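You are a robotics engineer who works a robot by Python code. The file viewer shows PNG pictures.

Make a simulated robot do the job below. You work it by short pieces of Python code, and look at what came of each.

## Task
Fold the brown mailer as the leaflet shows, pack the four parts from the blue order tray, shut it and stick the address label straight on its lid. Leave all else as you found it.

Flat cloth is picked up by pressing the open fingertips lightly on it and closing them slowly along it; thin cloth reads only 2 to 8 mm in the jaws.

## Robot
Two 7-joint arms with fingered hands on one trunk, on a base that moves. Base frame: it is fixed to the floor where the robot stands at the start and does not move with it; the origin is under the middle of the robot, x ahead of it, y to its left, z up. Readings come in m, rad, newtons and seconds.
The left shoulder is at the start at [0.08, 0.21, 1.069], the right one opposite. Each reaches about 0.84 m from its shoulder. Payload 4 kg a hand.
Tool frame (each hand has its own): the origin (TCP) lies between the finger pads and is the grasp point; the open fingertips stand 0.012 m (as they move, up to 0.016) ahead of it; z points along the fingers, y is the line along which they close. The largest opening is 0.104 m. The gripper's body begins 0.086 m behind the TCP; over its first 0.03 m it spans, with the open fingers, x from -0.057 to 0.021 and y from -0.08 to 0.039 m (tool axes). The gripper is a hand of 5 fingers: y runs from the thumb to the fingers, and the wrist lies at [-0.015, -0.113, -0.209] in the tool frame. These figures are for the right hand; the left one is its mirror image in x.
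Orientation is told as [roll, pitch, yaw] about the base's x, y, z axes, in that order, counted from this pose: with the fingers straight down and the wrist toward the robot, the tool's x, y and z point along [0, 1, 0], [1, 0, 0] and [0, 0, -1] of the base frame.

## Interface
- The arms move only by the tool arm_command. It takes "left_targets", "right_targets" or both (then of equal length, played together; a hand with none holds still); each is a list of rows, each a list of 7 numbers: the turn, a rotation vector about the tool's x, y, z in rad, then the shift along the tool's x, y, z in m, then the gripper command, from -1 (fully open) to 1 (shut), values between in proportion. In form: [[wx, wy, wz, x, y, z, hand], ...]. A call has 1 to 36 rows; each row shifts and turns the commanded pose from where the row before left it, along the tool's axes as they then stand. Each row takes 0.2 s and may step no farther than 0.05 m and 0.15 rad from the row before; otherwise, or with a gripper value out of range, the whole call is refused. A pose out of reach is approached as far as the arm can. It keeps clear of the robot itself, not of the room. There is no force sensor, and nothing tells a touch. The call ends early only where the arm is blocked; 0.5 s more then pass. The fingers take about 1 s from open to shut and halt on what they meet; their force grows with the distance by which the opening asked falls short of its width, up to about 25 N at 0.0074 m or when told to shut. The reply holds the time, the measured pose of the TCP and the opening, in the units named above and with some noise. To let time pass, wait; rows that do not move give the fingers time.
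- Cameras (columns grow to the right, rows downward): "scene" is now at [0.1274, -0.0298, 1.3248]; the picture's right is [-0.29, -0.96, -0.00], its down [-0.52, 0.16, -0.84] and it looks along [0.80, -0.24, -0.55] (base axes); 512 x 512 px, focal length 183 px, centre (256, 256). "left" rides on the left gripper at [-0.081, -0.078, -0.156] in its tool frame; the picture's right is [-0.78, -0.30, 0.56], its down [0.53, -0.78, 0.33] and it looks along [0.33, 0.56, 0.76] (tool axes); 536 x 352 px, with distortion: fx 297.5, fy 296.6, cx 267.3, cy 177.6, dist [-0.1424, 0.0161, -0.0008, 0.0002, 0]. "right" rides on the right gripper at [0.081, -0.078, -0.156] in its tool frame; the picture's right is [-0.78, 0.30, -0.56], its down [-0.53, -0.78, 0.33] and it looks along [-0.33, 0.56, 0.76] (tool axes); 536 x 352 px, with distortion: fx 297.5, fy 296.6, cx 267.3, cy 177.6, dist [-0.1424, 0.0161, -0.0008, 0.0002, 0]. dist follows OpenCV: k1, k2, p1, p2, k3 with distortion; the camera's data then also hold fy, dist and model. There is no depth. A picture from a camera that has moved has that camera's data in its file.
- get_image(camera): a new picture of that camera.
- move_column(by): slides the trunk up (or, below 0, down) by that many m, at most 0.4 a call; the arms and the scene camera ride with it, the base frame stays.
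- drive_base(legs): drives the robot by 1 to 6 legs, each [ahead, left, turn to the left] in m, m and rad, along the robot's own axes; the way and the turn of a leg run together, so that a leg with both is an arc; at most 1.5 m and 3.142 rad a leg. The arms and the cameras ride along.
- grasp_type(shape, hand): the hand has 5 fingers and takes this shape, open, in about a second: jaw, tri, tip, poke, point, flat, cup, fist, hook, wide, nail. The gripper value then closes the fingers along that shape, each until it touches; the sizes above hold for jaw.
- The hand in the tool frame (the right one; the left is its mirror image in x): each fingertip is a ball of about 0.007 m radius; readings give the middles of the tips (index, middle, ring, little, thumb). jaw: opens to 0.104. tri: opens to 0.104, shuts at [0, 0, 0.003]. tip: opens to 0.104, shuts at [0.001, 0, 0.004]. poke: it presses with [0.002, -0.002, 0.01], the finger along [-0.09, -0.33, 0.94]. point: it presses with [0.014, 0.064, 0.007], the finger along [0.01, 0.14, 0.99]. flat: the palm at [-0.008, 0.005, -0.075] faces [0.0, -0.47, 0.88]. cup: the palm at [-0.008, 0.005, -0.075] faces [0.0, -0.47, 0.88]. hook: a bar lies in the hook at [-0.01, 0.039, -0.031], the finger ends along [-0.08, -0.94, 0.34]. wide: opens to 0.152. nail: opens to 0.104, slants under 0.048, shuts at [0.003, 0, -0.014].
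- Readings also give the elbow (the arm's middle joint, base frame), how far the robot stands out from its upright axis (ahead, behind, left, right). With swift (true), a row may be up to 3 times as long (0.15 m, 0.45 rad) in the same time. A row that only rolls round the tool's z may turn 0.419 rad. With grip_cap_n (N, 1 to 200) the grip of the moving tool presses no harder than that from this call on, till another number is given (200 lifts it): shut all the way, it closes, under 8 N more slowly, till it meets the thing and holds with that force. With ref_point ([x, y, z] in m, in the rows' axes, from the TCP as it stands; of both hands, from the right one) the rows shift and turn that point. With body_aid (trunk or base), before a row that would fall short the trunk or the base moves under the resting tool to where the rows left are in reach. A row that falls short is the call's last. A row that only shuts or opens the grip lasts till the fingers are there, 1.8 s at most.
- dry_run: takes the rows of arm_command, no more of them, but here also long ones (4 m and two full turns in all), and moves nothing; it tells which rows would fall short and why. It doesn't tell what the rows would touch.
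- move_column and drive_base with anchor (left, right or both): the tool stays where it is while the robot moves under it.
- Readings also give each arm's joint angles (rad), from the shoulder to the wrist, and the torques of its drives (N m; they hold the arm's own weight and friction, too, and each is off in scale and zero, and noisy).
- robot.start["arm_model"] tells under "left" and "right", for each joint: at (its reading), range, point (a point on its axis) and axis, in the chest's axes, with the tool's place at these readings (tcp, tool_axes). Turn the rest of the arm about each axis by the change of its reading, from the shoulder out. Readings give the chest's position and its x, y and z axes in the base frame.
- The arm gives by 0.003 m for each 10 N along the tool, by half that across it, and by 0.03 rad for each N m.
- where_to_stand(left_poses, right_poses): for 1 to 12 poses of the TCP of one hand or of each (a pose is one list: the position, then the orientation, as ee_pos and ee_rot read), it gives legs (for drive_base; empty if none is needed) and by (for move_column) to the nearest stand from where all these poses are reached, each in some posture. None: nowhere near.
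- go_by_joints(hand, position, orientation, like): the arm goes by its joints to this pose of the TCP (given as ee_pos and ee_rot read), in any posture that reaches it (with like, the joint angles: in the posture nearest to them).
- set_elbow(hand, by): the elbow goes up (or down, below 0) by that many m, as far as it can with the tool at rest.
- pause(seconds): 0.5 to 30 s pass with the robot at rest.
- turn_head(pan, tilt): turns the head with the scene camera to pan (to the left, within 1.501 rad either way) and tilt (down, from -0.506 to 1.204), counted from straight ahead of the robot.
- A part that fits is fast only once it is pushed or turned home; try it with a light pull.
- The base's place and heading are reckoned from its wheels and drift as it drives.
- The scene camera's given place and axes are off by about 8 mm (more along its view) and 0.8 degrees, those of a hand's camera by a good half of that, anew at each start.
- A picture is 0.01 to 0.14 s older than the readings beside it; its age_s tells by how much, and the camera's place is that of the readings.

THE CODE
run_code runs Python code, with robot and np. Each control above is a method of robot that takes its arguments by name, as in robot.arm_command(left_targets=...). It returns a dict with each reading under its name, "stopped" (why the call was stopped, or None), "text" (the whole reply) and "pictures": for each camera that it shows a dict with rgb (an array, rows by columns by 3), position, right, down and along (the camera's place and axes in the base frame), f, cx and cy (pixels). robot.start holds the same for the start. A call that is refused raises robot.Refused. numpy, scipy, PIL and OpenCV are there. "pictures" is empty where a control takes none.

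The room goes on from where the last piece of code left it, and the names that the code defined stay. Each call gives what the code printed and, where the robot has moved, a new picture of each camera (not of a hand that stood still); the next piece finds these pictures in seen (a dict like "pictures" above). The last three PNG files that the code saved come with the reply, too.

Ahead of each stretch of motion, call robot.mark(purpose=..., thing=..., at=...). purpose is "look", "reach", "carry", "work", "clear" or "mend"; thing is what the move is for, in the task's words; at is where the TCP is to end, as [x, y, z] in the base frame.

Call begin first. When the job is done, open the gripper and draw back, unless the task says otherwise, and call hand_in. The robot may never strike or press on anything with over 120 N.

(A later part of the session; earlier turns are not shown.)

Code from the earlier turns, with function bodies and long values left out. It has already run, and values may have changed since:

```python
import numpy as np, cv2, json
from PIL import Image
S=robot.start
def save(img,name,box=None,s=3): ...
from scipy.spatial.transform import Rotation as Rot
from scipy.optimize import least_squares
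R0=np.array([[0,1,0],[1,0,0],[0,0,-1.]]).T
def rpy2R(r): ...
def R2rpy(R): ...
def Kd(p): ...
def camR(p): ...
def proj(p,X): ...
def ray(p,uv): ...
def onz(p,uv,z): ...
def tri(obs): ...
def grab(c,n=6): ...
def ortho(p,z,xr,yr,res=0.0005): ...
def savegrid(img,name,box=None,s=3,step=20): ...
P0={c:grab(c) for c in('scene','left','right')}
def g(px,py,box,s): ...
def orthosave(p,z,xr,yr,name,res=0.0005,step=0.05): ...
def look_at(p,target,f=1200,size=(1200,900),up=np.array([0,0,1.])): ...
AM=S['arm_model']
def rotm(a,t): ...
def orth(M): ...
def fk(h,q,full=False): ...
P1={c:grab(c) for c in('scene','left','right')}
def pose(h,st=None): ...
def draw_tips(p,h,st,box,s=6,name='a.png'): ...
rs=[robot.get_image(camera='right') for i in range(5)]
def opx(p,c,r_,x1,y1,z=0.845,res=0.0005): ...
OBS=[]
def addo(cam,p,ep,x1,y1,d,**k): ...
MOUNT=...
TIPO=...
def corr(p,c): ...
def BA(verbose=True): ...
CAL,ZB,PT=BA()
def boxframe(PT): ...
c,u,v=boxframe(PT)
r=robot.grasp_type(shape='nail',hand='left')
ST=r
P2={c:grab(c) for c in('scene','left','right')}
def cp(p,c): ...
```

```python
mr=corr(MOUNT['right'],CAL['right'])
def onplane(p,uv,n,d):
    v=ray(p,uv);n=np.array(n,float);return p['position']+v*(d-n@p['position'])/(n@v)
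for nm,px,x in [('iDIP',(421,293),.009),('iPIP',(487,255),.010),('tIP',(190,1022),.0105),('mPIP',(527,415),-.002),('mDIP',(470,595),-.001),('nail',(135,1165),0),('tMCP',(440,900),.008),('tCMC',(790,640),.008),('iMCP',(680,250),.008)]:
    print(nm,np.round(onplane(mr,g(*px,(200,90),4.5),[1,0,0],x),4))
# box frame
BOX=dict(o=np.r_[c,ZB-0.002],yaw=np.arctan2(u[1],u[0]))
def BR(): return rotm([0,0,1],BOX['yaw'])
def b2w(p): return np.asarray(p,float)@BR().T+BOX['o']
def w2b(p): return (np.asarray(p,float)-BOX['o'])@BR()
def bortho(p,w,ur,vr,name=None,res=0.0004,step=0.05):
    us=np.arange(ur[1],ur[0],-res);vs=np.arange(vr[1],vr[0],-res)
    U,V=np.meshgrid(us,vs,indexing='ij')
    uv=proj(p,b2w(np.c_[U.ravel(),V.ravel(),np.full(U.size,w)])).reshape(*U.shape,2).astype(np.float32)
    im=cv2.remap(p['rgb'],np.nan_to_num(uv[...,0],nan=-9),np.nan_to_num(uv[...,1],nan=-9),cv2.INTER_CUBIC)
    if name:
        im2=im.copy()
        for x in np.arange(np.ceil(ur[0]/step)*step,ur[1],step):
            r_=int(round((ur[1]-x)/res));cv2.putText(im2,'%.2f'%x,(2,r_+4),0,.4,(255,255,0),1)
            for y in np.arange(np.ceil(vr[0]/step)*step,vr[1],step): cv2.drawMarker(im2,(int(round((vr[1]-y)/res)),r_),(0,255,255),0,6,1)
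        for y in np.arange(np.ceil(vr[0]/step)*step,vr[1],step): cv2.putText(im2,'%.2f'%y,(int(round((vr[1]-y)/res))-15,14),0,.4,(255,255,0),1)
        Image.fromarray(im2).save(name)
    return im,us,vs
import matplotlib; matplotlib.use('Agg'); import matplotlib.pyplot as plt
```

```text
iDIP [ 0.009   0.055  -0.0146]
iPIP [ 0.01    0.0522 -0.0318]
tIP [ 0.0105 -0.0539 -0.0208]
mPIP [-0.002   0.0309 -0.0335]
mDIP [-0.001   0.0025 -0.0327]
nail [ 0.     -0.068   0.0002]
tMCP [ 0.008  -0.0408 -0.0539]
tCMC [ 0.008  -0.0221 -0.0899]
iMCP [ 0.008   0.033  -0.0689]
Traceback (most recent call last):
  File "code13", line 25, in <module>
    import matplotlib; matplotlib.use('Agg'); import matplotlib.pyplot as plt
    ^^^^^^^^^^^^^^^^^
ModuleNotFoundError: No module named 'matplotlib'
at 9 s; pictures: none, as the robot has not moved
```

```python
from scipy.signal import find_peaks
from scipy.ndimage import gaussian_filter1d as gf
def prof(p,ur,vr,axis):
    im,us,vs=bortho(p,0.002,ur,vr,res=0.0002);gray=im.astype(float).mean(2)
    y=gray.mean(1-axis);xs=(us,vs)[axis];y=gf(y,2)
    pk,pr=find_peaks(-y,prominence=2.5);return [(round(xs[i],4),round(q,1)) for i,q in zip(pk,pr['prominences'])]
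L1=cp(P1['left'],'left');R1=cp(P1['right'],'right');R0_=cp(P0['right'],'right')
print('L v side',prof(L1,(-0.02,0.02),(0.08,0.28),1))
print('L v slot',prof(L1,(0.03,0.05),(0.08,0.28),1))
print('L v back',prof(L1,(0.09,0.13),(0.08,0.2),1))
print('L v front',prof(L1,(-0.125,-0.09),(0.08,0.2),1))
print('L v lid',prof(L1,(0.21,0.26),(0.08,0.2),1))
print('L u',prof(L1,(-0.16,0.38),(0.05,0.09),0))
print('R v side',prof(R1,(-0.02,0.02),(-0.28,-0.08),1))
print('R v back',prof(R1,(0.09,0.13),(-0.2,-0.08),1))
print('R v lid',prof(R1,(0.21,0.26),(-0.2,-0.08),1))
print('R u',prof(R1,(-0.1,0.32),(-0.09,-0.06),0))
a,_,_=bortho(L1,0.002,(-0.17,0.38),(0,0.29),'a.png',res=0.0004)
b,_,_=bortho(R1,0.002,(-0.17,0.38),(-0.29,0),'b.png',res=0.0004)
Image.fromarray(np.hstack([np.array(Image.open('a.png')),np.array(Image.open('b.png'))])).save('a.png')
import os; os.remove('b.png')
```

```text
L v side [(np.float64(0.2656), np.float64(5.4)), (np.float64(0.2458), np.float64(3.9)), (np.float64(0.2378), np.float64(2.9)), (np.float64(0.2306), np.float64(4.3)), (np.float64(0.2226), np.float64(3.3)), (np.float64(0.2148), np.float64(3.1)), (np.float64(0.2072), np.float64(3.8)), (np.float64(0.1942), np.float64(9.9)), (np.float64(0.1876), np.float64(23.2)), (np.float64(0.1734), np.float64(4.1)), (np.float64(0.1658), np.float64(5.6)), (np.float64(0.1576), np.float64(3.8)), (np.float64(0.1502), np.float64(2.8)), (np.float64(0.142), np.float64(4.7)), (np.float64(0.1346), np.float64(2.7)), (np.float64(0.1272), np.float64(2.9)), (np.float64(0.1162), np.float64(20.1)), (np.float64(0.0946), np.float64(3.2))]
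L v slot [(np.float64(0.2654), np.float64(22.7)), (np.float64(0.2454), np.float64(2.8)), (np.float64(0.2382), np.float64(3.4)), (np.float64(0.2304), np.float64(6.3)), (np.float64(0.2226), np.float64(3.3)), (np.float64(0.2066), np.float64(3.9)), (np.float64(0.194), np.float64(9.7)), (np.float64(0.1878), np.float64(22.6)), (np.float64(0.1728), np.float64(4.1)), (np.float64(0.1662), np.float64(3.0)), (np.float64(0.1578), np.float64(3.1)), (np.float64(0.1504), np.float64(3.4)), (np.float64(0.1424), np.float64(2.6)), (np.float64(0.127), np.float64(3.6)), (np.float64(0.116), np.float64(9.7)), (np.float64(0.109), np.float64(61.4)), (np.float64(0.102), np.float64(2.8)), (np.float64(0.095), np.float64(4.0)), (np.float64(0.0864), np.float64(2.6))]
L v back [(np.float64(0.1848), np.float64(9.5)), (np.float64(0.1388), np.float64(3.4)), (np.float64(0.131), np.float64(3.0)), (np.float64(0.1236), np.float64(3.5)), (np.float64(0.1132), np.float64(22.4)), (np.float64(0.0956), np.float64(3.2))]
L v front [(np.float64(0.1842), np.float64(17.3)), (np.float64(0.1448), np.float64(4.0)), (np.float64(0.1366), np.float64(3.2)), (np.float64(0.1292), np.float64(2.7)), (np.float64(0.1126), np.float64(19.9)), (np.float64(0.0968), np.float64(5.1))]
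L v lid [(np.float64(0.1694), np.float64(13.6)), (np.float64(0.1358), np.float64(4.8)), (np.float64(0.105), np.float64(16.7)), (np.float64(0.0892), np.float64(2.8))]
L u [(np.float64(0.3616), np.float64(10.8)), (np.float64(0.291), np.float64(14.5)), (np.float64(0.2006), np.float64(7.3)), (np.float64(0.1454), np.float64(24.4)), (np.float64(0.0746), np.float64(14.9)), (np.float64(-0.0104), np.float64(5.2)), (np.float64(-0.0746), np.float64(20.2)), (np.float64(-0.1472), np.float64(36.7))]
R v side [(np.float64(-0.0964), np.float64(3.0)), (np.float64(-0.1146), np.float64(13.2)), (np.float64(-0.1256), np.float64(3.0)), (np.float64(-0.1336), np.float64(4.1)), (np.float64(-0.1484), np.float64(3.3)), (np.float64(-0.1562), np.float64(2.8)), (np.float64(-0.1636), np.float64(2.7)), (np.float64(-0.1712), np.float64(3.1)), (np.float64(-0.1864), np.float64(9.3)), (np.float64(-0.1928), np.float64(20.4)), (np.float64(-0.2062), np.float64(4.2)), (np.float64(-0.2138), np.float64(4.0)), (np.float64(-0.2288), np.float64(4.1)), (np.float64(-0.2444), np.float64(2.9)), (np.float64(-0.2522), np.float64(3.5)), (np.float64(-0.2644), np.float64(26.0))]
R v back [(np.float64(-0.0882), np.float64(3.5)), (np.float64(-0.0958), np.float64(2.8)), (np.float64(-0.1112), np.float64(20.0)), (np.float64(-0.1326), np.float64(3.1)), (np.float64(-0.1404), np.float64(3.1)), (np.float64(-0.1482), np.float64(2.8)), (np.float64(-0.1834), np.float64(22.5))]
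R v lid [(np.float64(-0.0938), np.float64(2.6)), (np.float64(-0.1038), np.float64(17.4)), (np.float64(-0.1244), np.float64(4.7)), (np.float64(-0.1394), np.float64(2.9)), (np.float64(-0.1472), np.float64(3.1)), (np.float64(-0.1548), np.float64(2.6)), (np.float64(-0.1674), np.float64(28.1))]
R u [(np.float64(0.2902), np.float64(16.5)), (np.float64(0.2318), np.float64(4.6)), (np.float64(0.1452), np.float64(17.8)), (np.float64(0.0746), np.float64(16.4)), (np.float64(-0.0494), np.float64(2.9))]
at 9 s; pictures: a.png
```

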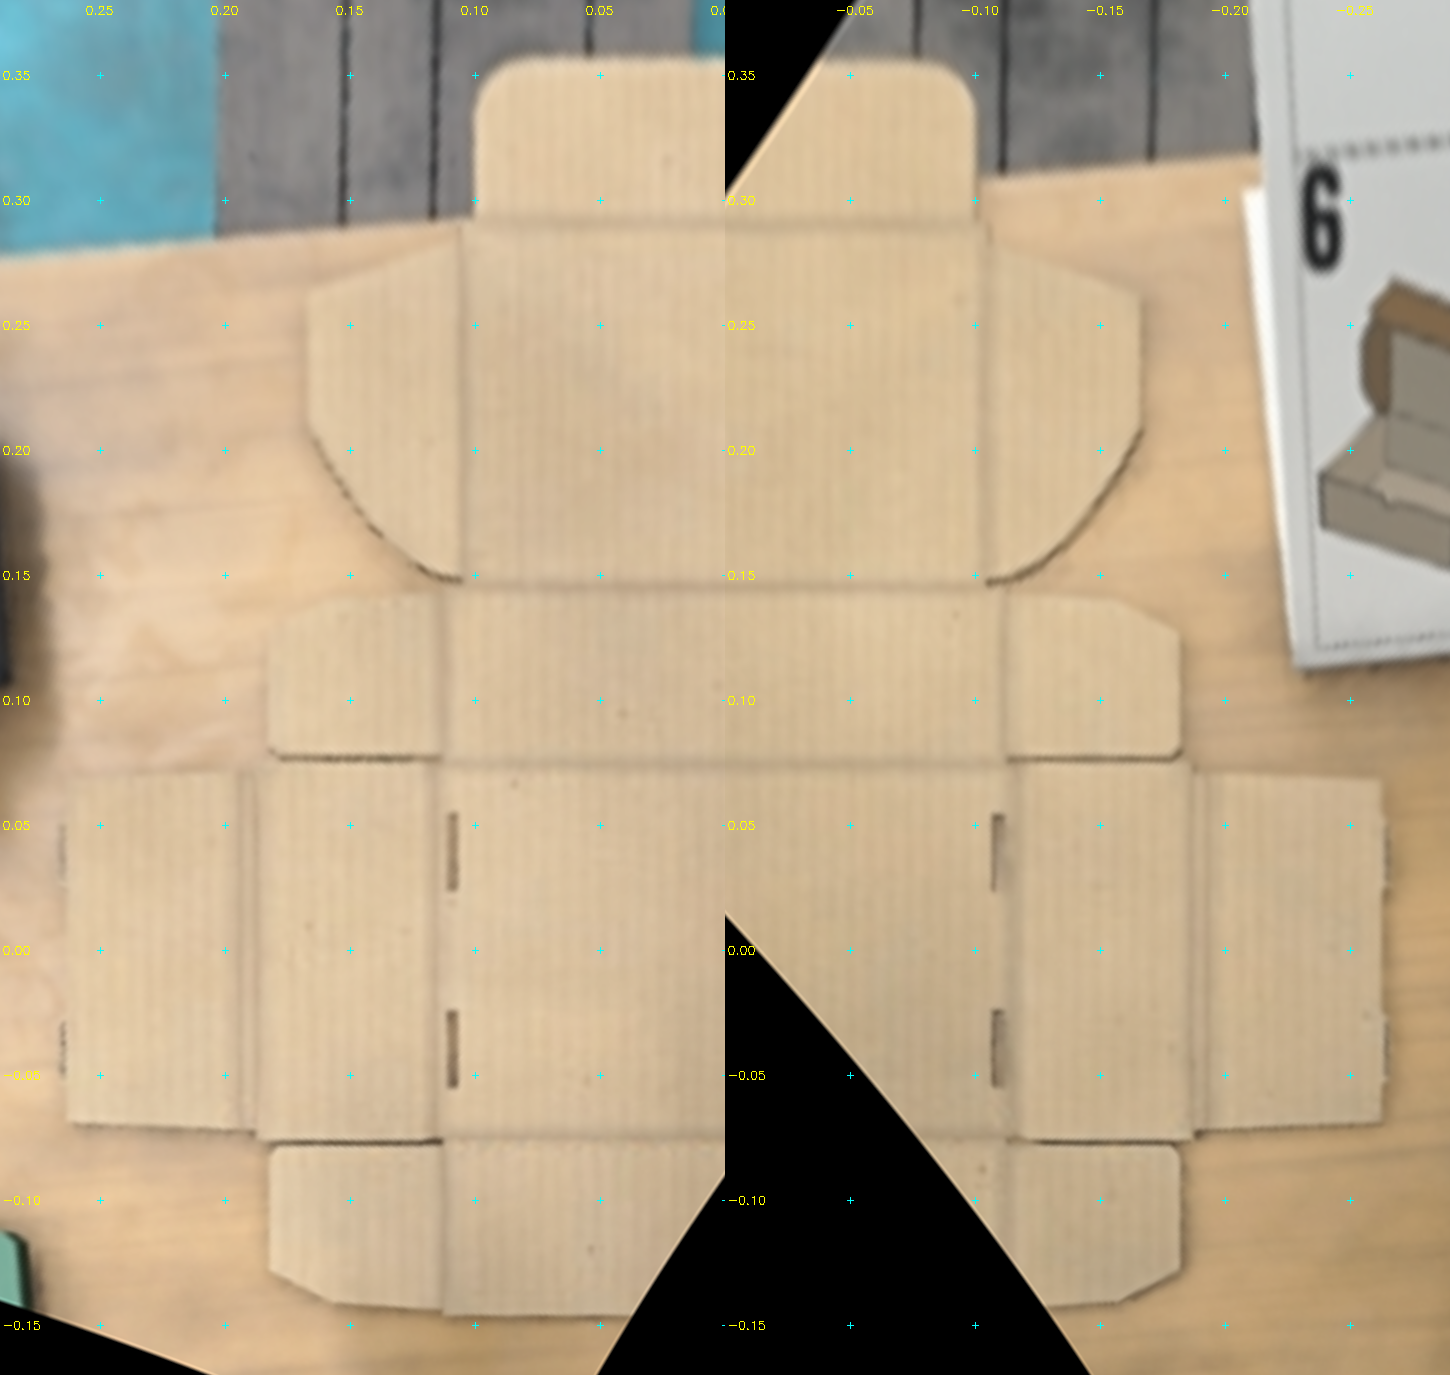

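```python
T_=0.003
def H4(R=np.eye(3),t=(0,0,0)):
    M=np.eye(4);M[:3,:3]=R;M[:3,3]=t;return M
PAN={} # name:(parent, hinge point, axis, outline)
PAN['base']=(None,None,None,[(-.0746,-.1154),(.0746,-.1154),(.0746,.1154),(-.0746,.1154)])
PAN['F']=('base',(-.0746,0),(0,1,0),[(-.0746,-.112),(-.146,-.112),(-.146,-.011),(-.135,-.005),(-.135,.005),(-.146,.011),(-.146,.112),(-.0746,.112)])
PAN['B']=('base',(.0746,0),(0,-1,0),[(.0746,-.112),(.1453,-.112),(.1453,.112),(.0746,.112)])
PAN['lid']=('B',(.1453,0),(0,-1,0),[(.1453,-.1044),(.2906,-.1044),(.2906,.1044),(.1453,.1044)])
PAN['tuck']=('lid',(.2906,0),(0,-1,0),[(.2906,-.1),(.337,-.1),(.351,-.094),(.357,-.08),(.357,.08),(.351,.094),(.337,.1),(.2906,.1)])
for s,n in((1,'L'),(-1,'R')):
    PAN['eF'+n]=('F',(0,s*.112),(s,0,0),[(-.0775,s*.112),(-.0775,s*.179),(-.081,s*.1825),(-.1275,s*.1825),(-.1403,s*.157),(-.1435,s*.112)])
    PAN['eB'+n]=('B',(0,s*.112),(s,0,0),[(.0775,s*.112),(.0775,s*.179),(.081,s*.1825),(.1275,s*.1825),(.1403,s*.157),(.1435,s*.112)])
    PAN['S'+n]=('base',(0,s*.1154),(s,0,0),[(-.0746,s*.1154),(-.0746,s*.187),(.0746,s*.187),(.0746,s*.1154)])
    PAN['T'+n]=('S'+n,(0,s*.187),(s,0,0),[(-.072,s*.187),(-.072,s*.1935),(.072,s*.1935),(.072,s*.187)])
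    PAN['I'+n]=('T'+n,(0,s*.1935),(s,0,0),[(-.0715,s*.1935),(-.0685,s*.263),(.0685,s*.263),(.0715,s*.1935)])
    PAN['d'+n]=('lid',(0,s*.1044),(s,0,0),[(.1475,s*.1044),(.151,s*.118),(.165,s*.136),(.185,s*.153),(.21,s*.167),(.263,s*.167),(.283,s*.1044)])
def frames(ang):
    F={'base':np.eye(4)}
    for n,(par,hp,ax,o) in PAN.items():
        if par is None: continue
        p=np.r_[hp,T_/2];R=rotm(ax,np.radians(ang.get(n,0)));F[n]=F[par]@H4(R,p-R@p)
    return F
def ppt(F,n,uv,off=0): return (F[n]@np.r_[uv[0],uv[1],T_/2+off,1])[:3]
def outlines(ang,off=0):
    F=frames(ang);return {n:np.array([ppt(F,n,q,off) for q in PAN[n][3]]) for n in PAN}
def overlay(p,ang,name=None,s=2.5,box=None,col=(0,255,0),extra=None):
    if box is None: box=(0,0,p['rgb'].shape[1],p['rgb'].shape[0])
    im=np.array(Image.fromarray(p['rgb']).crop(box).resize((int((box[2]-box[0])*s),int((box[3]-box[1])*s)),Image.LANCZOS))
    for n,o in (outlines(ang).items() if ang is not None else []):
        o=np.vstack([o,o[:1]]);pts=np.vstack([np.linspace(o[i],o[i+1],12) for i in range(len(o)-1)])
        W=b2w(pts);uv=proj(p,W);Xc=(W-p['position'])@camR(p);ok=np.hypot(Xc[:,0],Xc[:,1])<2.0*Xc[:,2]
        for i in range(len(uv)-1):
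            if ok[i] and ok[i+1] and i%2==0: cv2.line(im,tuple(((uv[i]-box[:2]+.5)*s).astype(int).tolist()),tuple(((uv[i+1]-box[:2]+.5)*s).astype(int).tolist()),col,1)
    for X in (extra if extra is not None else []):
        q=proj(p,b2w(X))[0]
        if np.all(np.isfinite(q)): cv2.drawMarker(im,tuple(((q-box[:2]+.5)*s).astype(int).tolist()),(255,0,0),0,12,1)
    if name: Image.fromarray(im).save(name)
    return im
def unit(a): a=np.array(a,float);return a/np.linalg.norm(a)
def Rzy(z,y):
    z=unit(z);y=np.array(y,float);y=unit(y-z*(y@z));return np.c_[np.cross(y,z),y,z]
def Ryp(yaw,pitch=0,roll=0):
    "box frame; yaw of tool y (deg), pitch>0 swings the fingers toward +y(tool heading), roll about the heading"
    return rotm([0,0,1],np.radians(yaw))@rotm([1,0,0],np.radians(roll))@rotm([0,1,0],-np.radians(pitch))@R0
def chest(st=None,dz=0):
    st=st or ST
    return np.array(st['chest position'])+[0,0,dz],orth(np.array(st['chest axes']).T)
def ik(h,P,R,q0,ch=None,iters=60,wq=0.0):
    cp_,cR=ch or chest();Pt=cR.T@(P-cp_);Rt=cR.T@R
    lim=np.array(AM[h]['range']);q=np.clip(np.array(q0,float),lim[:,0],lim[:,1]);mid=lim.mean(1);hw=(lim[:,1]-lim[:,0])/2
    for i in range(iters):
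        p,r_,pts,ax=fk(h,q,True)
        e=np.r_[Pt-p,0.25*Rot.from_matrix(Rt@r_.T).as_rotvec()]
        if np.linalg.norm(e)<2e-4 and (wq==0 or i>25): break
        J=np.vstack([np.cross(ax,p-pts).T,0.25*ax.T])
        for k in range(2):
            Ji=J.T@np.linalg.inv(J@J.T+1e-4*np.eye(6));dq=Ji@e
            if wq: dq+=(np.eye(7)-Ji@J)@(-wq*((q-mid)/hw)**5)
            bad=((q>=lim[:,1])&(dq>0))|((q<=lim[:,0])&(dq<0))
            if not bad.any(): break
            J[:,bad]=0
        m=np.abs(dq).max();dq*=min(1,0.3/max(m,1e-9));q=np.clip(q+dq,lim[:,0],lim[:,1])
    p,r_,pts,ax=fk(h,q,True)
    err=np.linalg.norm(np.r_[Pt-p,0.25*Rot.from_matrix(Rt@r_.T).as_rotvec()])
    return q,err,np.min(np.minimum(q-lim[:,0],lim[:,1]-q)),cR@pts[3]+cp_
QN={'right':np.array([0.6,0.7,-0.6,1.5,0.3,-0.8,0.0])};QN['left']=QN['right']*[-1,1,-1,1,-1,1,-1]
def iks(h,Pb,Rb,ch=None,n=12,seed=0):
    rng=np.random.default_rng(seed);out=[]
    lim=np.array(AM[h]['range'])
    for i in range(n):
        q0=QN[h] if i==0 else rng.uniform(lim[:,0]*.7,lim[:,1]*.7)
        q,e,m,el=ik(h,b2w(Pb),BR()@Rb,q0,ch,wq=0.3)
        if e<2e-3 and not any(np.abs(q-o[0]).max()<0.5 for o in out): out.append((q,m,el))
    return out
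TH=np.array([0,-.0595,.0022]);IX=np.array([0,.0577,.0024])
keys=[('left','hold',np.array([.02,0,.01]),Ryp(-90),np.zeros(3)),
('right','scoopF',np.array([-.15,-.05,.01]),Ryp(0,55),TH),
('right','scoopF yaw30',np.array([-.15,-.05,.01]),Ryp(30,55),TH),
('right','endF',np.array([-.06,-.05,.05]),Ryp(0,10),TH),
('right','scoopR',np.array([0,-.265,.01]),Ryp(90,50),TH),
('right','pinchR',np.array([0,-.11,.03]),Ryp(90,0),np.zeros(3)),
('left','scoop dust',np.array([.18,.15,.01]),Ryp(-45,55),TH),
('left','behind',np.array([.08,.09,.07]),Ryp(0,0,-60),IX),
]
for dz in(0.1,0.25):
  print('dz',dz)
  for h,n,p,R,ref in keys:
    print(h,n)
    for q,m,el in iks(h,p-R@ref,R,chest(dz=dz),n=8): print('    ',np.round(q,2),round(m,2),np.round(w2b(el),2))
```

```text
dz 0.1
left hold
     [-0.11  0.96 -0.16  0.86  0.76 -1.63 -1.25] 0.38 [-0.24  0.18  0.13]
     [-0.6   1.5   1.87  0.86 -1.1  -1.51 -1.94] 0.5 [-0.24  0.02  0.3 ]
     [ 0.17  1.11 -0.95  0.86 -1.74  1.37  2.03] 0.64 [-0.22  0.27  0.17]
right scoopF
     [ 0.83 -0.89 -0.87  1.95 -0.66  0.27 -0.  ] 0.26 [-0.65 -0.05  0.14]
     [-0.77 -0.28 -0.1   1.95  1.58  0.88 -1.68] 0.61 [-0.54 -0.29  0.04]
     [ 1.03 -1.08 -0.81  1.96  1.91 -0.48 -2.72] 0.07 [-0.63  0.01  0.19]
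     [-0.14 -0.35 -0.57  1.95 -1.71 -0.67  1.48] 0.61 [-0.59 -0.25  0.04]
     [-1.75  1.39  2.52  1.95 -1.62  0.93  0.52] 0.04 [-0.54  0.07  0.28]
     [ 0.43 -0.58 -0.85  1.95  0.99  0.36 -1.42] 0.57 [-0.64 -0.16  0.07]
right scoopF yaw30
     [ 0.38 -0.47 -0.46  2.03  1.39 -0.49 -1.58] 0.54 [-0.62 -0.17  0.06]
     [-0.66 -0.42  0.22  2.03  1.37 -0.06 -1.28] 0.54 [-0.58 -0.3   0.05]
     [-0.85 -0.44  0.34  2.03 -1.21 -0.03  1.35] 0.54 [-0.57 -0.32  0.06]
     [-0.15 -0.41 -0.12  2.03 -1.68  0.26  1.65] 0.54 [-0.61 -0.24  0.05]
     [-1.6   1.09  2.44  2.03  1.   -1.4  -2.  ] 0.13 [-0.5   0.05  0.19]
     [-0.79 -0.43  0.31  2.03 -0.14 -0.01  0.27] 0.54 [-0.58 -0.32  0.05]
right endF
     [ 0.04  0.61 -0.64  1.71 -0.11 -1.52  0.61] 0.48 [-0.31 -0.24  0.06]
     [-0.57  0.53  0.17  1.71  2.77  1.44 -2.85] 0.09 [-0.36 -0.14  0.05]
     [-1.26  1.63  1.88  1.71 -0.99 -0.57 -0.83] 0.54 [-0.4   0.07  0.34]
right scoopR
     [ 0.56  1.05 -0.54  0.33  1.9  -1.93 -1.83] 0.08 [-0.26 -0.36  0.15]
     [ 0.63  1.12 -1.11  0.33 -0.72  1.85  1.26] 0.15 [-0.27 -0.39  0.18]
right pinchR
     [ 0.51  1.15 -1.14  1.08  1.57 -1.43 -1.13] 0.58 [-0.25 -0.36  0.19]
     [-0.49  1.6   1.94  1.08 -1.24 -1.62 -2.19] 0.38 [-0.22 -0.06  0.33]
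     [ 0.49  1.1  -1.05  1.08 -1.65  1.47  2.01] 0.53 [-0.25 -0.36  0.17]
left scoop dust
     [ 0.11  0.98  0.36  0.39  1.43 -1.07 -1.85] 0.35 [-0.24  0.22  0.14]
     [ 0.16  0.97  0.15  0.38 -1.52  1.03  1.29] 0.35 [-0.24  0.24  0.13]
left behind
     [-0.25  0.54  0.65  1.45  0.76 -1.45  0.06] 0.56 [-0.34  0.16  0.05]
     [ 0.83  0.66 -0.99  1.45 -1.79  0.92 -2.77] 0.24 [-0.37  0.34  0.08]
     [ 0.71  0.58 -0.76  1.45  1.25 -1.03  0.34] 0.97 [-0.37  0.31  0.06]
     [-0.51  0.75  1.16  1.45 -2.67  1.6   2.99] 0.01 [-0.31  0.09  0.09]
     [-0.58  0.89  1.37  1.45  0.3  -1.66 -0.29] 0.35 [-0.29  0.06  0.13]
dz 0.25
left hold
     [-0.19  0.9   0.06  0.45  0.61 -1.3  -1.58] 0.41 [-0.26  0.16  0.27]
     [-0.42  1.17  1.82  0.45 -0.92 -1.25 -1.93] 0.41 [-0.23  0.07  0.36]
     [ 0.01  0.96 -0.83  0.45 -1.78  1.15  1.66] 0.41 [-0.24  0.22  0.29]
right scoopF
     [ 0.88 -0.67 -0.75  1.42 -0.4   0.64 -0.12] 0.48 [-0.61 -0.08  0.24]
     [-0.76 -0.24 -0.1   1.42  1.2   0.95 -1.06] 0.91 [-0.54 -0.28  0.18]
     [ 1.36 -0.94 -0.56  1.42  1.92 -0.96 -2.84] 0.17 [-0.54  0.03  0.31]
     [ 0.6  -0.52 -0.77  1.42  0.15  0.61 -0.48] 0.63 [-0.62 -0.14  0.22]
     [ 0.13 -0.35 -0.64  1.42  0.75  0.73 -0.86] 0.8 [-0.59 -0.22  0.19]
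right scoopF yaw30
     [ 0.91 -0.52 -0.58  1.49  1.77 -0.9  -2.28] 0.64 [-0.58 -0.1   0.22]
     [-1.14 -0.41  0.43  1.49  0.48  0.51 -0.26] 0.73 [-0.54 -0.34  0.2 ]
     [-0.25 -0.34 -0.04  1.49 -0.47  0.5   0.41] 0.81 [-0.59 -0.25  0.19]
     [-1.58  0.78  2.56  1.49 -1.88  1.36  0.84] 0.01 [-0.49  0.    0.27]
right endF
     [ 0.1   0.35 -0.71  1.46 -0.28 -1.07  0.72] 0.93 [-0.38 -0.24  0.18]
     [-0.49  0.29  0.07  1.46  2.75  1.01 -2.64] 0.11 [-0.42 -0.19  0.18]
     [ 1.81 -0.73 -1.64  1.46 -0.61 -0.72 -0.16] 0.06 [-0.45 -0.02  0.24]
     [-1.31  0.97  1.76  1.46 -0.63 -0.58 -0.48] 0.55 [-0.43  0.03  0.3 ]
right scoopR
right pinchR
     [ 0.4   0.9  -1.06  0.78  1.42 -1.26 -1.44] 0.74 [-0.27 -0.32  0.28]
     [-0.39  1.22  1.89  0.78 -0.95 -1.45 -2.19] 0.56 [-0.22 -0.09  0.37]
     [ 0.36  0.86 -0.92  0.78 -1.84  1.31  1.69] 0.7 [-0.27 -0.31  0.26]
left scoop dust
left behind
     [-0.24  0.45  0.73  1.05  0.89 -1.21 -0.36] 0.8 [-0.37  0.16  0.19]
     [ 0.68  0.47 -0.82  1.05  1.52 -0.84 -0.19] 1.02 [-0.39  0.29  0.2 ]
     [-0.18  0.43  0.61  1.05 -2.2   1.18  2.8 ] 0.2 [-0.37  0.17  0.19]
     [-0.46  0.63  1.27  1.05  0.58 -1.35 -0.52] 0.66 [-0.33  0.11  0.22]
at 9 s; pictures: none, as the robot has not moved
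```

```python
from scipy.spatial.transform import Slerp
QN['left']=QN['right'].copy()
def caps(h,tips,shape='nail'):
    t=np.array(tips,float).copy()
    if h=='left': t[:,0]*=-1
    C=[]
    def chain(ps,rs):
        for i in range(len(ps)-1): C.append((np.array(ps[i],float),np.array(ps[i+1],float),rs[i],rs[i+1]))
    def bend(a,b,L,side):
        d=np.linalg.norm(b-a);hgt=np.sqrt(max(L*L-d*d,0))/2*0.9;n=np.array([0,(b-a)[2],-(b-a)[1]])/d*side
        return a+(b-a)*0.45+n*hgt*.9,a+(b-a)*0.78+n*hgt*.65
    M=[(.006,.030,-.073),(-.011,.030,-.073),(-.028,.028,-.077),(-.044,.022,-.084)]
    for i in range(4):
        m=np.array(M[i])
        if t[i][2]<-0.04:
            dz=(0,0,-.005,-.012)[i];chain([m,(t[i][0],.031,-.034+dz),(t[i][0],.003,-.033+dz),t[i]],[.011,.009,.008,.007])
        else:
            a,b=bend(m,t[i],(.082,.084,.085,.076)[i],1);chain([m,a,b,t[i]],[.011,.009,.008,.007])
    m=np.array([0,-.022,-.092]);a,b=bend(m,t[4],.103,-1);chain([m,a,b,t[4]],[.016,.012,.0095,.007])
    for x0,x1 in((.006,0),(-.018,-.015),(-.044,-.03)): chain([(x0,.026,-.08),(x1,-.04,-.125)],[.014,.024])
    chain([(-.015,-.06,-.138),(-.015,-.113,-.209)],[.038,.048])
    chain([(.085,-.085,-.165),(.085,-.085,-.166)],[.032,.032]);chain([(.085,-.085,-.165),(0,-.085,-.17)],[.01,.01])
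    pts=[];rad=[]
    for a,b,ra,rb in C:
        n=max(2,int(np.linalg.norm(b-a)/(0.6*min(ra,rb)))+1)
        pts+=list(np.linspace(a,b,n));rad+=list(np.linspace(ra,rb,n))
    pts=np.array(pts)
    if h=='left': pts[:,0]*=-1
    return pts,np.array(rad)
def toolpose(h,p):
    "exact TCP pose (base frame) from the hand camera's data"
    R=camR(p)@camR(MOUNT[h]).T;return p['position']-R@MOUNT[h]['position'],R
READ=[]
def note_mount(st):
    for h in('left','right'):
        p=robot.get_image(camera=h)['pictures'][h];P,R=pose(h,st);READ.append((h,R.T@(p['position']-P),R.T@camR(p)))
for h in('left','right'):
    for PP,st in((P0,S),(P1,None),(P2,ST)):
        if st is not None: P,R=pose(h,st);READ.append((h,R.T@(PP[h]['position']-P),R.T@camR(PP[h])))
def interp(P0_,R0__,P1_,R1_,dp=0.03,dr=0.1,n=None,ease=True):
    w=Rot.from_matrix(R0__.T@R1_).as_rotvec()
    if n is None: n=max(1,int(np.ceil(max(np.linalg.norm(P1_-P0_)/dp,np.linalg.norm(w)/dr))))
    return [(P0_+(P1_-P0_)*s,R0__@Rot.from_rotvec(w*s).as_matrix()) for s in np.arange(1,n+1)/n]
def torows(start,poses,grip):
    P,R=start;rows=[];gs=np.broadcast_to(grip,len(poses))
    for (P2_,R2),g_ in zip(poses,gs):
        rows.append([*Rot.from_matrix(R.T@R2).as_rotvec().tolist(),*(R.T@(P2_-P)).tolist(),float(g_)]);P,R=P2_,R2
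    return rows
def bpose(h,st=None):
    P,R=pose(h,st);return w2b(P),BR().T@R
ch=chest(dz=0.15)
Pl=np.array([.025,.035,.07]);Rl=Ryp(-90)
q,e,m,el=ik('left',b2w(Pl),BR()@Rl,[0.25,1.1,-1.0,0.9,1.4,-1.37,-1.1],ch);print(q,e,m,w2b(el))
q0=np.array(ST['left_joint angles'])
for s in np.linspace(0,1,11):
    p,R_,pts,ax=fk('left',q0+(q-q0)*s,True);P=ch[1]@p+ch[0];R_=ch[1]@R_
    sp,rad=caps('left',ST['left_fingertips']);W=w2b(sp@R_.T+P)
    print(round(s,1),np.round(w2b(P),3),np.round(R2rpy(R_),2),'low',round((W[:,2]-rad).min(),3),np.round(w2b(ch[1]@pts[3]+ch[0]),2))
QL=q
```

```text
[ 0.25122818  1.13285541 -0.97408442  0.87089226  1.44145206 -1.41340106
 -1.1528949 ] 6.444514149347888e-06 0.5937289397029895 [-0.2231784   0.28586435  0.23132882]
0.0 [-0.048  0.209  0.442] [ 0.    0.   -0.11] low 0.433 [-0.23  0.04  0.43]
0.1 [-0.009  0.205  0.474] [ 0.2  -0.15 -0.27] low 0.456 [-0.22  0.06  0.4 ]
0.2 [0.027 0.186 0.492] [ 0.42 -0.21 -0.48] low 0.471 [-0.2   0.08  0.38]
0.3 [0.059 0.156 0.491] [ 0.6  -0.18 -0.7 ] low 0.472 [-0.19  0.11  0.36]
0.4 [0.086 0.121 0.466] [ 0.71 -0.08 -0.9 ] low 0.452 [-0.19  0.13  0.34]
0.5 [0.105 0.089 0.419] [ 0.73  0.04 -1.09] low 0.407 [-0.18  0.16  0.32]
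0.6 [0.113 0.063 0.354] [ 0.66  0.13 -1.28] low 0.336 [-0.18  0.19  0.3 ]
0.7 [0.108 0.045 0.279] [ 0.53  0.19 -1.45] low 0.259 [-0.19  0.22  0.28]
0.8 [0.089 0.037 0.203] [ 0.36  0.18 -1.59] low 0.183 [-0.2   0.24  0.26]
0.9 [0.06  0.034 0.131] [ 0.18  0.11 -1.68] low 0.116 [-0.21  0.26  0.25]
1.0 [0.025 0.035 0.07 ] [ 0.   -0.   -1.69] low 0.061 [-0.22  0.29  0.23]
at 9 s; pictures: none, as the robot has not moved
```

```python
robot.mark(purpose="reach",thing="brown mailer",at=b2w(Pl).tolist())
r=robot.move_column(by=0.15)
r=robot.turn_head(pan=0.0,tilt=0.95)
r=robot.go_by_joints(hand='left',position=b2w(Pl).tolist(),orientation=R2rpy(BR()@Rl).tolist(),like=QL.tolist())
print(r['text']);ST=r
P3={c:grab(c,4) for c in('scene','left','right')};note_mount(ST)
overlay(cp(P3['left'],'left'),{},'a.png')
overlay(cp(P3['scene'],'scene'),{},'b.png',s=4,box=(106,130,406,380))
```

```text
time: 17.9
left_ee_pos: [0.914, -0.2307, 0.9192]
left_ee_rot: [-0.003, 0.001, -1.695]
left_finger_gap: 0.104
left_shape: nail
left_fingertips: [[-0.0011, 0.0575, 0.0019], [0.0084, -0.0029, -0.0466], [0.0255, -0.0067, -0.0549], [0.0363, -0.0087, -0.0612], [0.0003, -0.0596, 0.0014]]
left_joint angles: [0.262, 1.126, -0.97, 0.892, 1.435, -1.421, -1.145]
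left_joint torques: [0.34, 11.0, 2.06, 3.68, 0.72, 0.26, 0.02]
left_elbow: [0.6988, 0.052, 1.0776]
right_ee_pos: [0.7622, -0.5672, 1.2808]
right_ee_rot: [0.001, 0.001, -0.116]
right_finger_gap: 0.0978
right_shape: nail
right_fingertips: [[-0.0001, 0.0579, 0.0026], [-0.0083, -0.0037, -0.0469], [-0.0251, -0.0069, -0.0549], [-0.0363, -0.0086, -0.0604], [-0.0003, -0.0604, 0.0024]]
right_joint angles: [0.958, 1.71, -0.583, 1.55, 1.302, -2.009, 0.452]
right_joint torques: [0.48, 11.39, 3.27, -0.71, -0.35, 0.73, 0.1]
right_elbow: [0.5206, -0.6918, 1.2419]
trunk travel left (down, up): [-0.594, 0.246]
robot x, y, heading: [0.3333, -0.204, -0.112]
stands out: [0.644, 0.27, 0.37, 0.535]
chest position: [0.3375, -0.2057, 1.2199]
chest axes: [[0.9935, -0.1139, -0.003], [0.1139, 0.9935, 0.0007], [0.0029, -0.001, 1.0]]
head pan, tilt: [-0.002, 0.949]
at 21 s; pictures: scene, right, left, a.png, b.png
```

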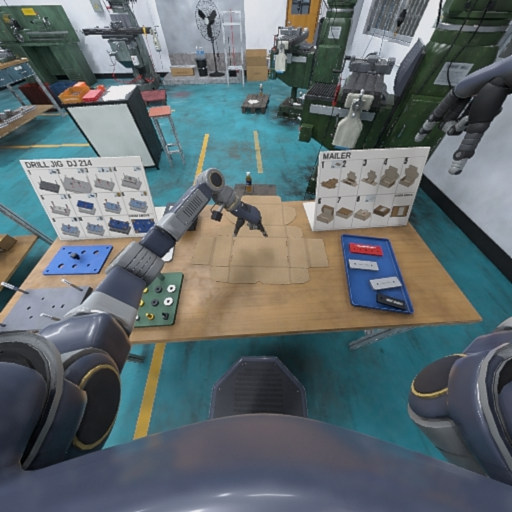

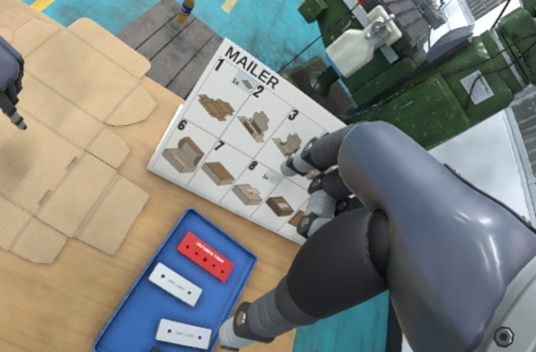

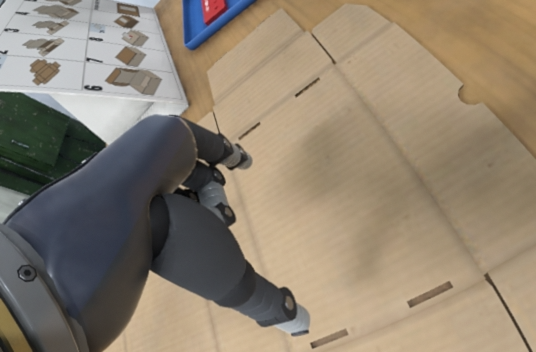

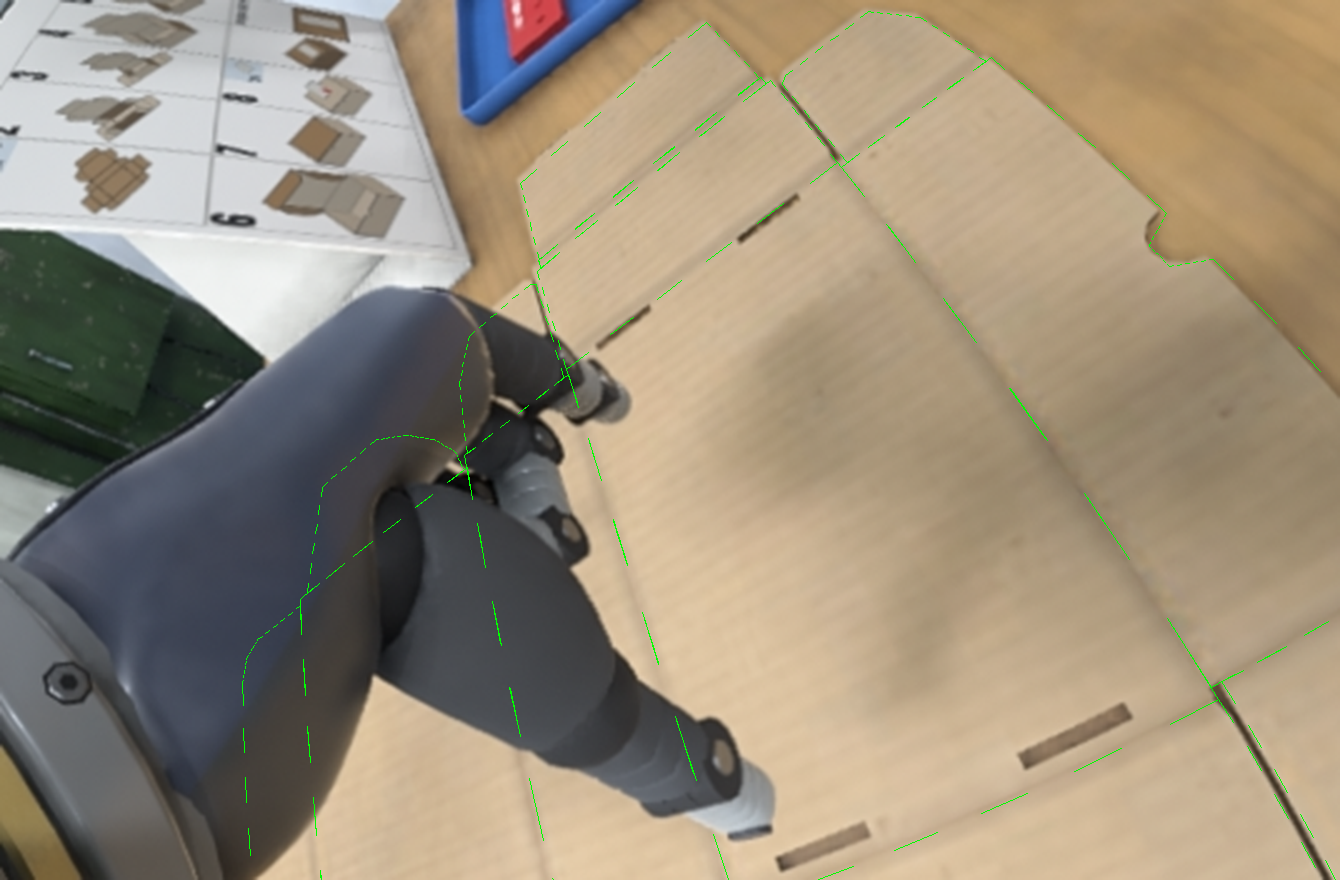

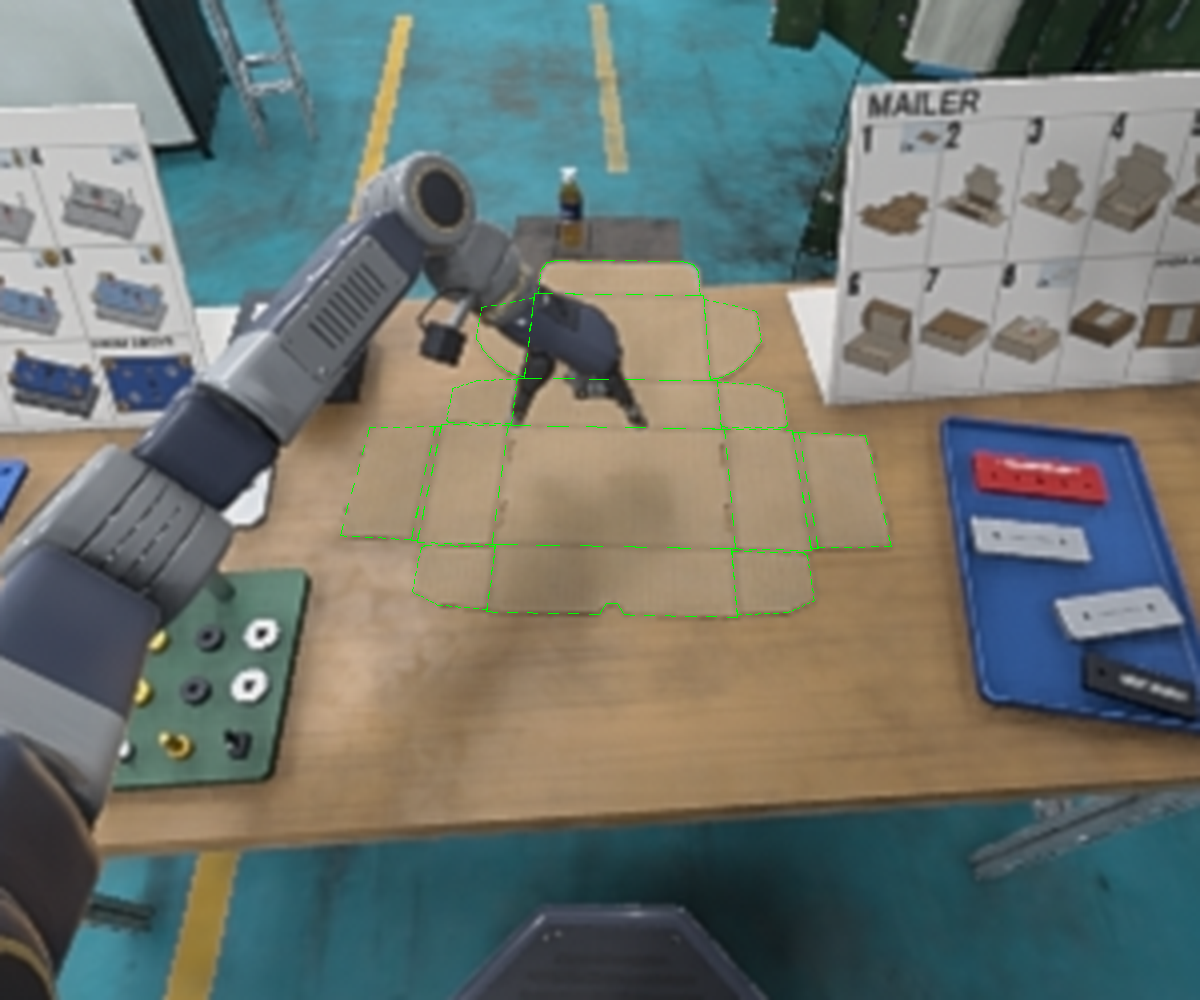

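```python
for n,px in dict(sLn=(1075,736),sLf=(823,846),sRn=(768,219),sRf=(623,327),bFL=(1215,685),fwR=(992,58),nR=(1161,211),nL=(1212,259),iRf=(706,22),iRb=(520,183)).items(): OBS.append(('left',P3['left'],1,n,np.array(g(*px,(0,0),2.5))))
for n,px in dict(iLf=(341,536),iRf=(891,547),iRb=(866,436),fwL=(487,610),fwR=(738,616),eFL=(413,591),eFR=(815,601),dR0=(713,380)).items(): OBS.append(('scene',P3['scene'],1,n,np.array(g(*px,(106,130),4))))
CAL,ZB,PT=BA();c,u,v=boxframe(PT);print(c,np.arctan2(u[1],u[0]))
for n in('bBL','bBR','iLf','iRf','dRf','nL'): print(n,np.round([(PT[n]-c)@u,(PT[n]-c)@v],4))
BOX=dict(o=np.r_[c,ZB-0.003],yaw=np.arctan2(u[1],u[0]))
bortho(cp(P3['right'],'right'),0.003,(-0.2,0.38),(-0.3,0.1),'a.png',res=0.0005)
Pr=np.array([-.16,-.05,.035]);Rr=Ryp(0,22)
P_,R_=bpose('right')
path=interp(P_,R_,Pr,Rr)
d=robot.dry_run(right_targets=torows((P_,R_),path,0.3));print(d['text'],d.keys())
```

```text
left [ 0.0031  0.0029 -0.0031  0.0001  0.0035 -0.0021] [0.0009 0.001  0.0012 0.0029 0.003  0.0021]
right [-0.0022 -0.0007  0.004   0.0067  0.0053  0.0035] [0.0009 0.001  0.0013 0.003  0.0027 0.0025]
scene [-0.0076 -0.0019 -0.0001 -0.0084 -0.0154 -0.0143] [0.0033 0.0028 0.0016 0.0038 0.0044 0.0034]
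drift [-0.00026013 -0.00405324  0.00473557] z 0.8529039948491234 0.0014533289572378832 nail [-0.00298834 -0.06732035  0.00657969] rms 0.40074496400523046
[ 0.88484384 -0.26409013] -0.12260529041417077
bBL [0.0765 0.1142]
bBR [ 0.076  -0.1127]
iLf [-0.0689  0.2623]
iRf [-0.0685 -0.261 ]
dRf [ 0.2622 -0.1657]
nL [-0.1462  0.0126]
every row is in reach
right fingertips at the last pose, as now bent (base frame): [[0.772, -0.301, 0.904], [0.697, -0.301, 0.927], [0.688, -0.316, 0.933], [0.683, -0.327, 0.938], [0.664, -0.288, 0.86]] dict_keys(['stopped', 'text', 'every row is in reach', 'right fingertips at the last pose, as now bent (base frame)', 'pictures'])
at 23 s; pictures: scene, a.png
```

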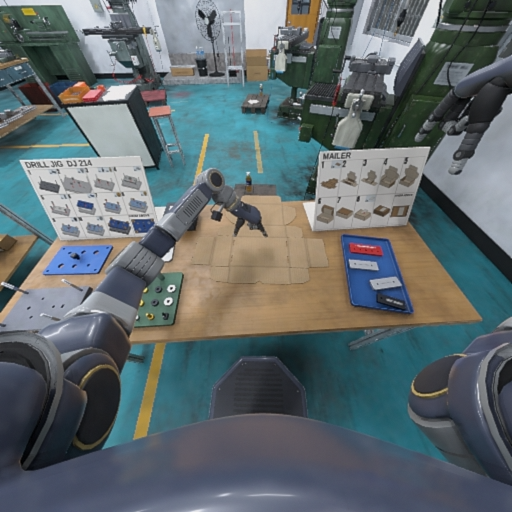

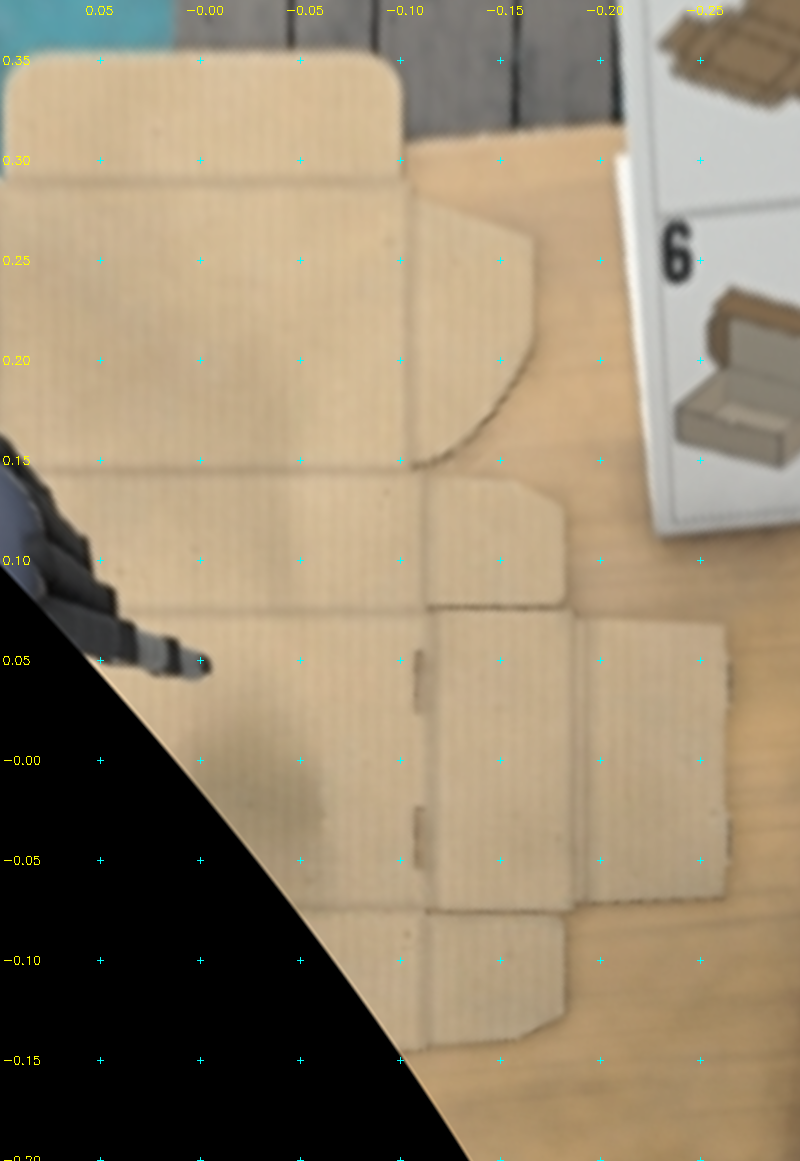

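```python
def set_mount():
    P=np.mean([r_[1]*([-1,1,1] if r_[0]=='left' else 1) for r_ in READ],0)
    Mx=np.diag([-1,1,1.]);R=orth(np.mean([(Mx@r_[2]@Mx if r_[0]=='left' else r_[2]) for r_ in READ],0))
    return P,R
print(set_mount())
def meas(h):
    p=robot.get_image(camera=h)['pictures'][h];return toolpose(h,p)
def bmeas(h):
    P,R=meas(h);return w2b(P),BR().T@R
CMD={h:meas(h) for h in('left','right')};GR={'left':-1,'right':-1}
def cmd(h): return w2b(CMD[h][0]),BR().T@CMD[h][1]
def g4(op): return float(np.clip(1-2*op/0.104,-1,1))
def way(h,wps,start=None,dp=0.03,dr=0.1):
    "wps: (P,R,grip[,n]) in the box frame -> list of (P,R,grip)"
    P,R=start[:2] if start else cmd(h);g0=start[2] if start else GR[h];out=[]
    for w in wps:
        P1_,R1_=np.array(w[0],float),w[1];g1=w[2] if len(w)>2 and w[2] is not None else g0
        seg=interp(P,R,P1_,R1_,dp,dr,n=w[3] if len(w)>3 else None)
        for i,(a,b) in enumerate(seg): out.append((a,b,g0+(g1-g0)*(i+1)/len(seg)))
        P,R,g0=P1_,R1_,g1
    return out
def pad(path,n): return path+[path[-1]]*(n-len(path))
def report():
    for h in('left','right'):
        P,R=bmeas(h);Pc,Rc=cmd(h);t=np.array(ST[h+'_fingertips'])
        print(h,'tcp',np.round(P,4),'err mm',np.round((P-Pc)*1e3,1),'rot',np.round(np.degrees(Rot.from_matrix(R@Rc.T).as_rotvec()),1),'gap',ST[h+'_finger_gap'],'ix',np.round(P+R@t[0],4),'th',np.round(P+R@t[4],4))
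        print('    q',ST[h+'_joint angles'],'tq',ST[h+'_joint torques'],'elb',np.round(w2b(ST[h+'_elbow']),2))
def run(left=None,right=None,quiet=False,**kw):
    global ST
    paths={h:p for h,p in(('left',left),('right',right)) if p};n=max(len(p) for p in paths.values())
    paths={h:pad(p,n) for h,p in paths.items()}
    for i in range(0,n,36):
        a={h+'_targets':torows(cmd(h),[q[:2] for q in p[i:i+36]],[q[2] for q in p[i:i+36]]) for h,p in paths.items()}
        r=robot.arm_command(**a,**kw);ST=r
        for h,p in paths.items():
            q=p[i:i+36][-1];CMD[h]=(b2w(q[0]),BR()@q[1]);GR[h]=q[2]
        if r['stopped']:
            print('STOPPED',r['stopped']);print(r['text'][:600]);break
    note_mount(ST)
    if not quiet: report()
    return r
def dry(left=None,right=None):
    paths={h:p for h,p in(('left',left),('right',right)) if p};n=max(len(p) for p in paths.values());k=-(-n//36)
    paths={h:pad(p,n)[::-1][::k][::-1] for h,p in paths.items()}
    d=robot.dry_run(**{h+'_targets':torows(cmd(h),[q[:2] for q in p],[q[2] for q in p]) for h,p in paths.items()});print(d['text'].split('fingertips at')[0])
def mark(purpose,thing,P): robot.mark(purpose=purpose,thing=thing,at=np.round(b2w(P),4).tolist())
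def shots(n=3):
    return {c:cp(grab(c,n),c) for c in('scene','left','right')}
pr=way('right',[([-.15,-.05,.04],Ryp(0,22),g4(.034))],dp=0.04)
pl=way('left',[([.025,.035,.02],Ryp(-90),-1,len(pr)-3),([.025,.035,.011],Ryp(-90),-1,3)])
mark('reach','brown mailer',pr[-1][0])
run(pl,pr);print(ST['right_fingertips'],ST['left_fingertips'])
Q=shots()
savegrid(Q['right']['rgb'],'a.png',(160,100,420,352),5);savegrid(Q['left']['rgb'],'b.png',(336,0,536,150),6)
```

```text
(array([ 0.08039321, -0.07770291, -0.15591663]), array([[-0.77595547, -0.53525441, -0.33376013],
       [ 0.29664523, -0.77660291,  0.55577832],
       [-0.55668188,  0.33225088,  0.76138994]]))
left tcp [0.0258 0.0361 0.0113] err mm [0.8 1.1 0.3] rot [ 0.1 -0.2 -0.1] gap 0.1041 ix [ 0.0256 -0.0228  0.009 ] th [0.0262 0.0957 0.01  ]
    q [0.237, 1.049, -0.99, 0.806, 1.415, -1.328, -1.25] tq [0.06, 10.3, 1.31, 3.22, 0.5, 0.37, -0.06] elb [-0.23  0.28  0.21]
right tcp [-0.149  -0.0508  0.0408] err mm [ 1.  -0.8  0.8] rot [-0.   0.2  0.1] gap 0.0349 ix [-0.131  -0.048   0.0621] th [-0.1771 -0.0482  0.0448]
    q [0.501, 0.998, -2.107, 2.082, -0.188, -1.703, 1.78] tq [0.12, 7.63, 3.02, 3.63, -1.06, -0.26, 0.07] elb [-0.25 -0.36  0.22]
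[[0.0028, 0.0246, -0.0132], [-0.0087, -0.0047, -0.0464], [-0.0251, -0.0069, -0.0549], [-0.037, -0.0079, -0.0615], [0.0027, -0.0246, -0.0142]] [[0.0, 0.0589, 0.0022], [0.0084, -0.0029, -0.0466], [0.0255, -0.0067, -0.0549], [0.0363, -0.0087, -0.0612], [0.0003, -0.0596, 0.0014]]
at 29 s; pictures: scene, right, left, a.png, b.png
```

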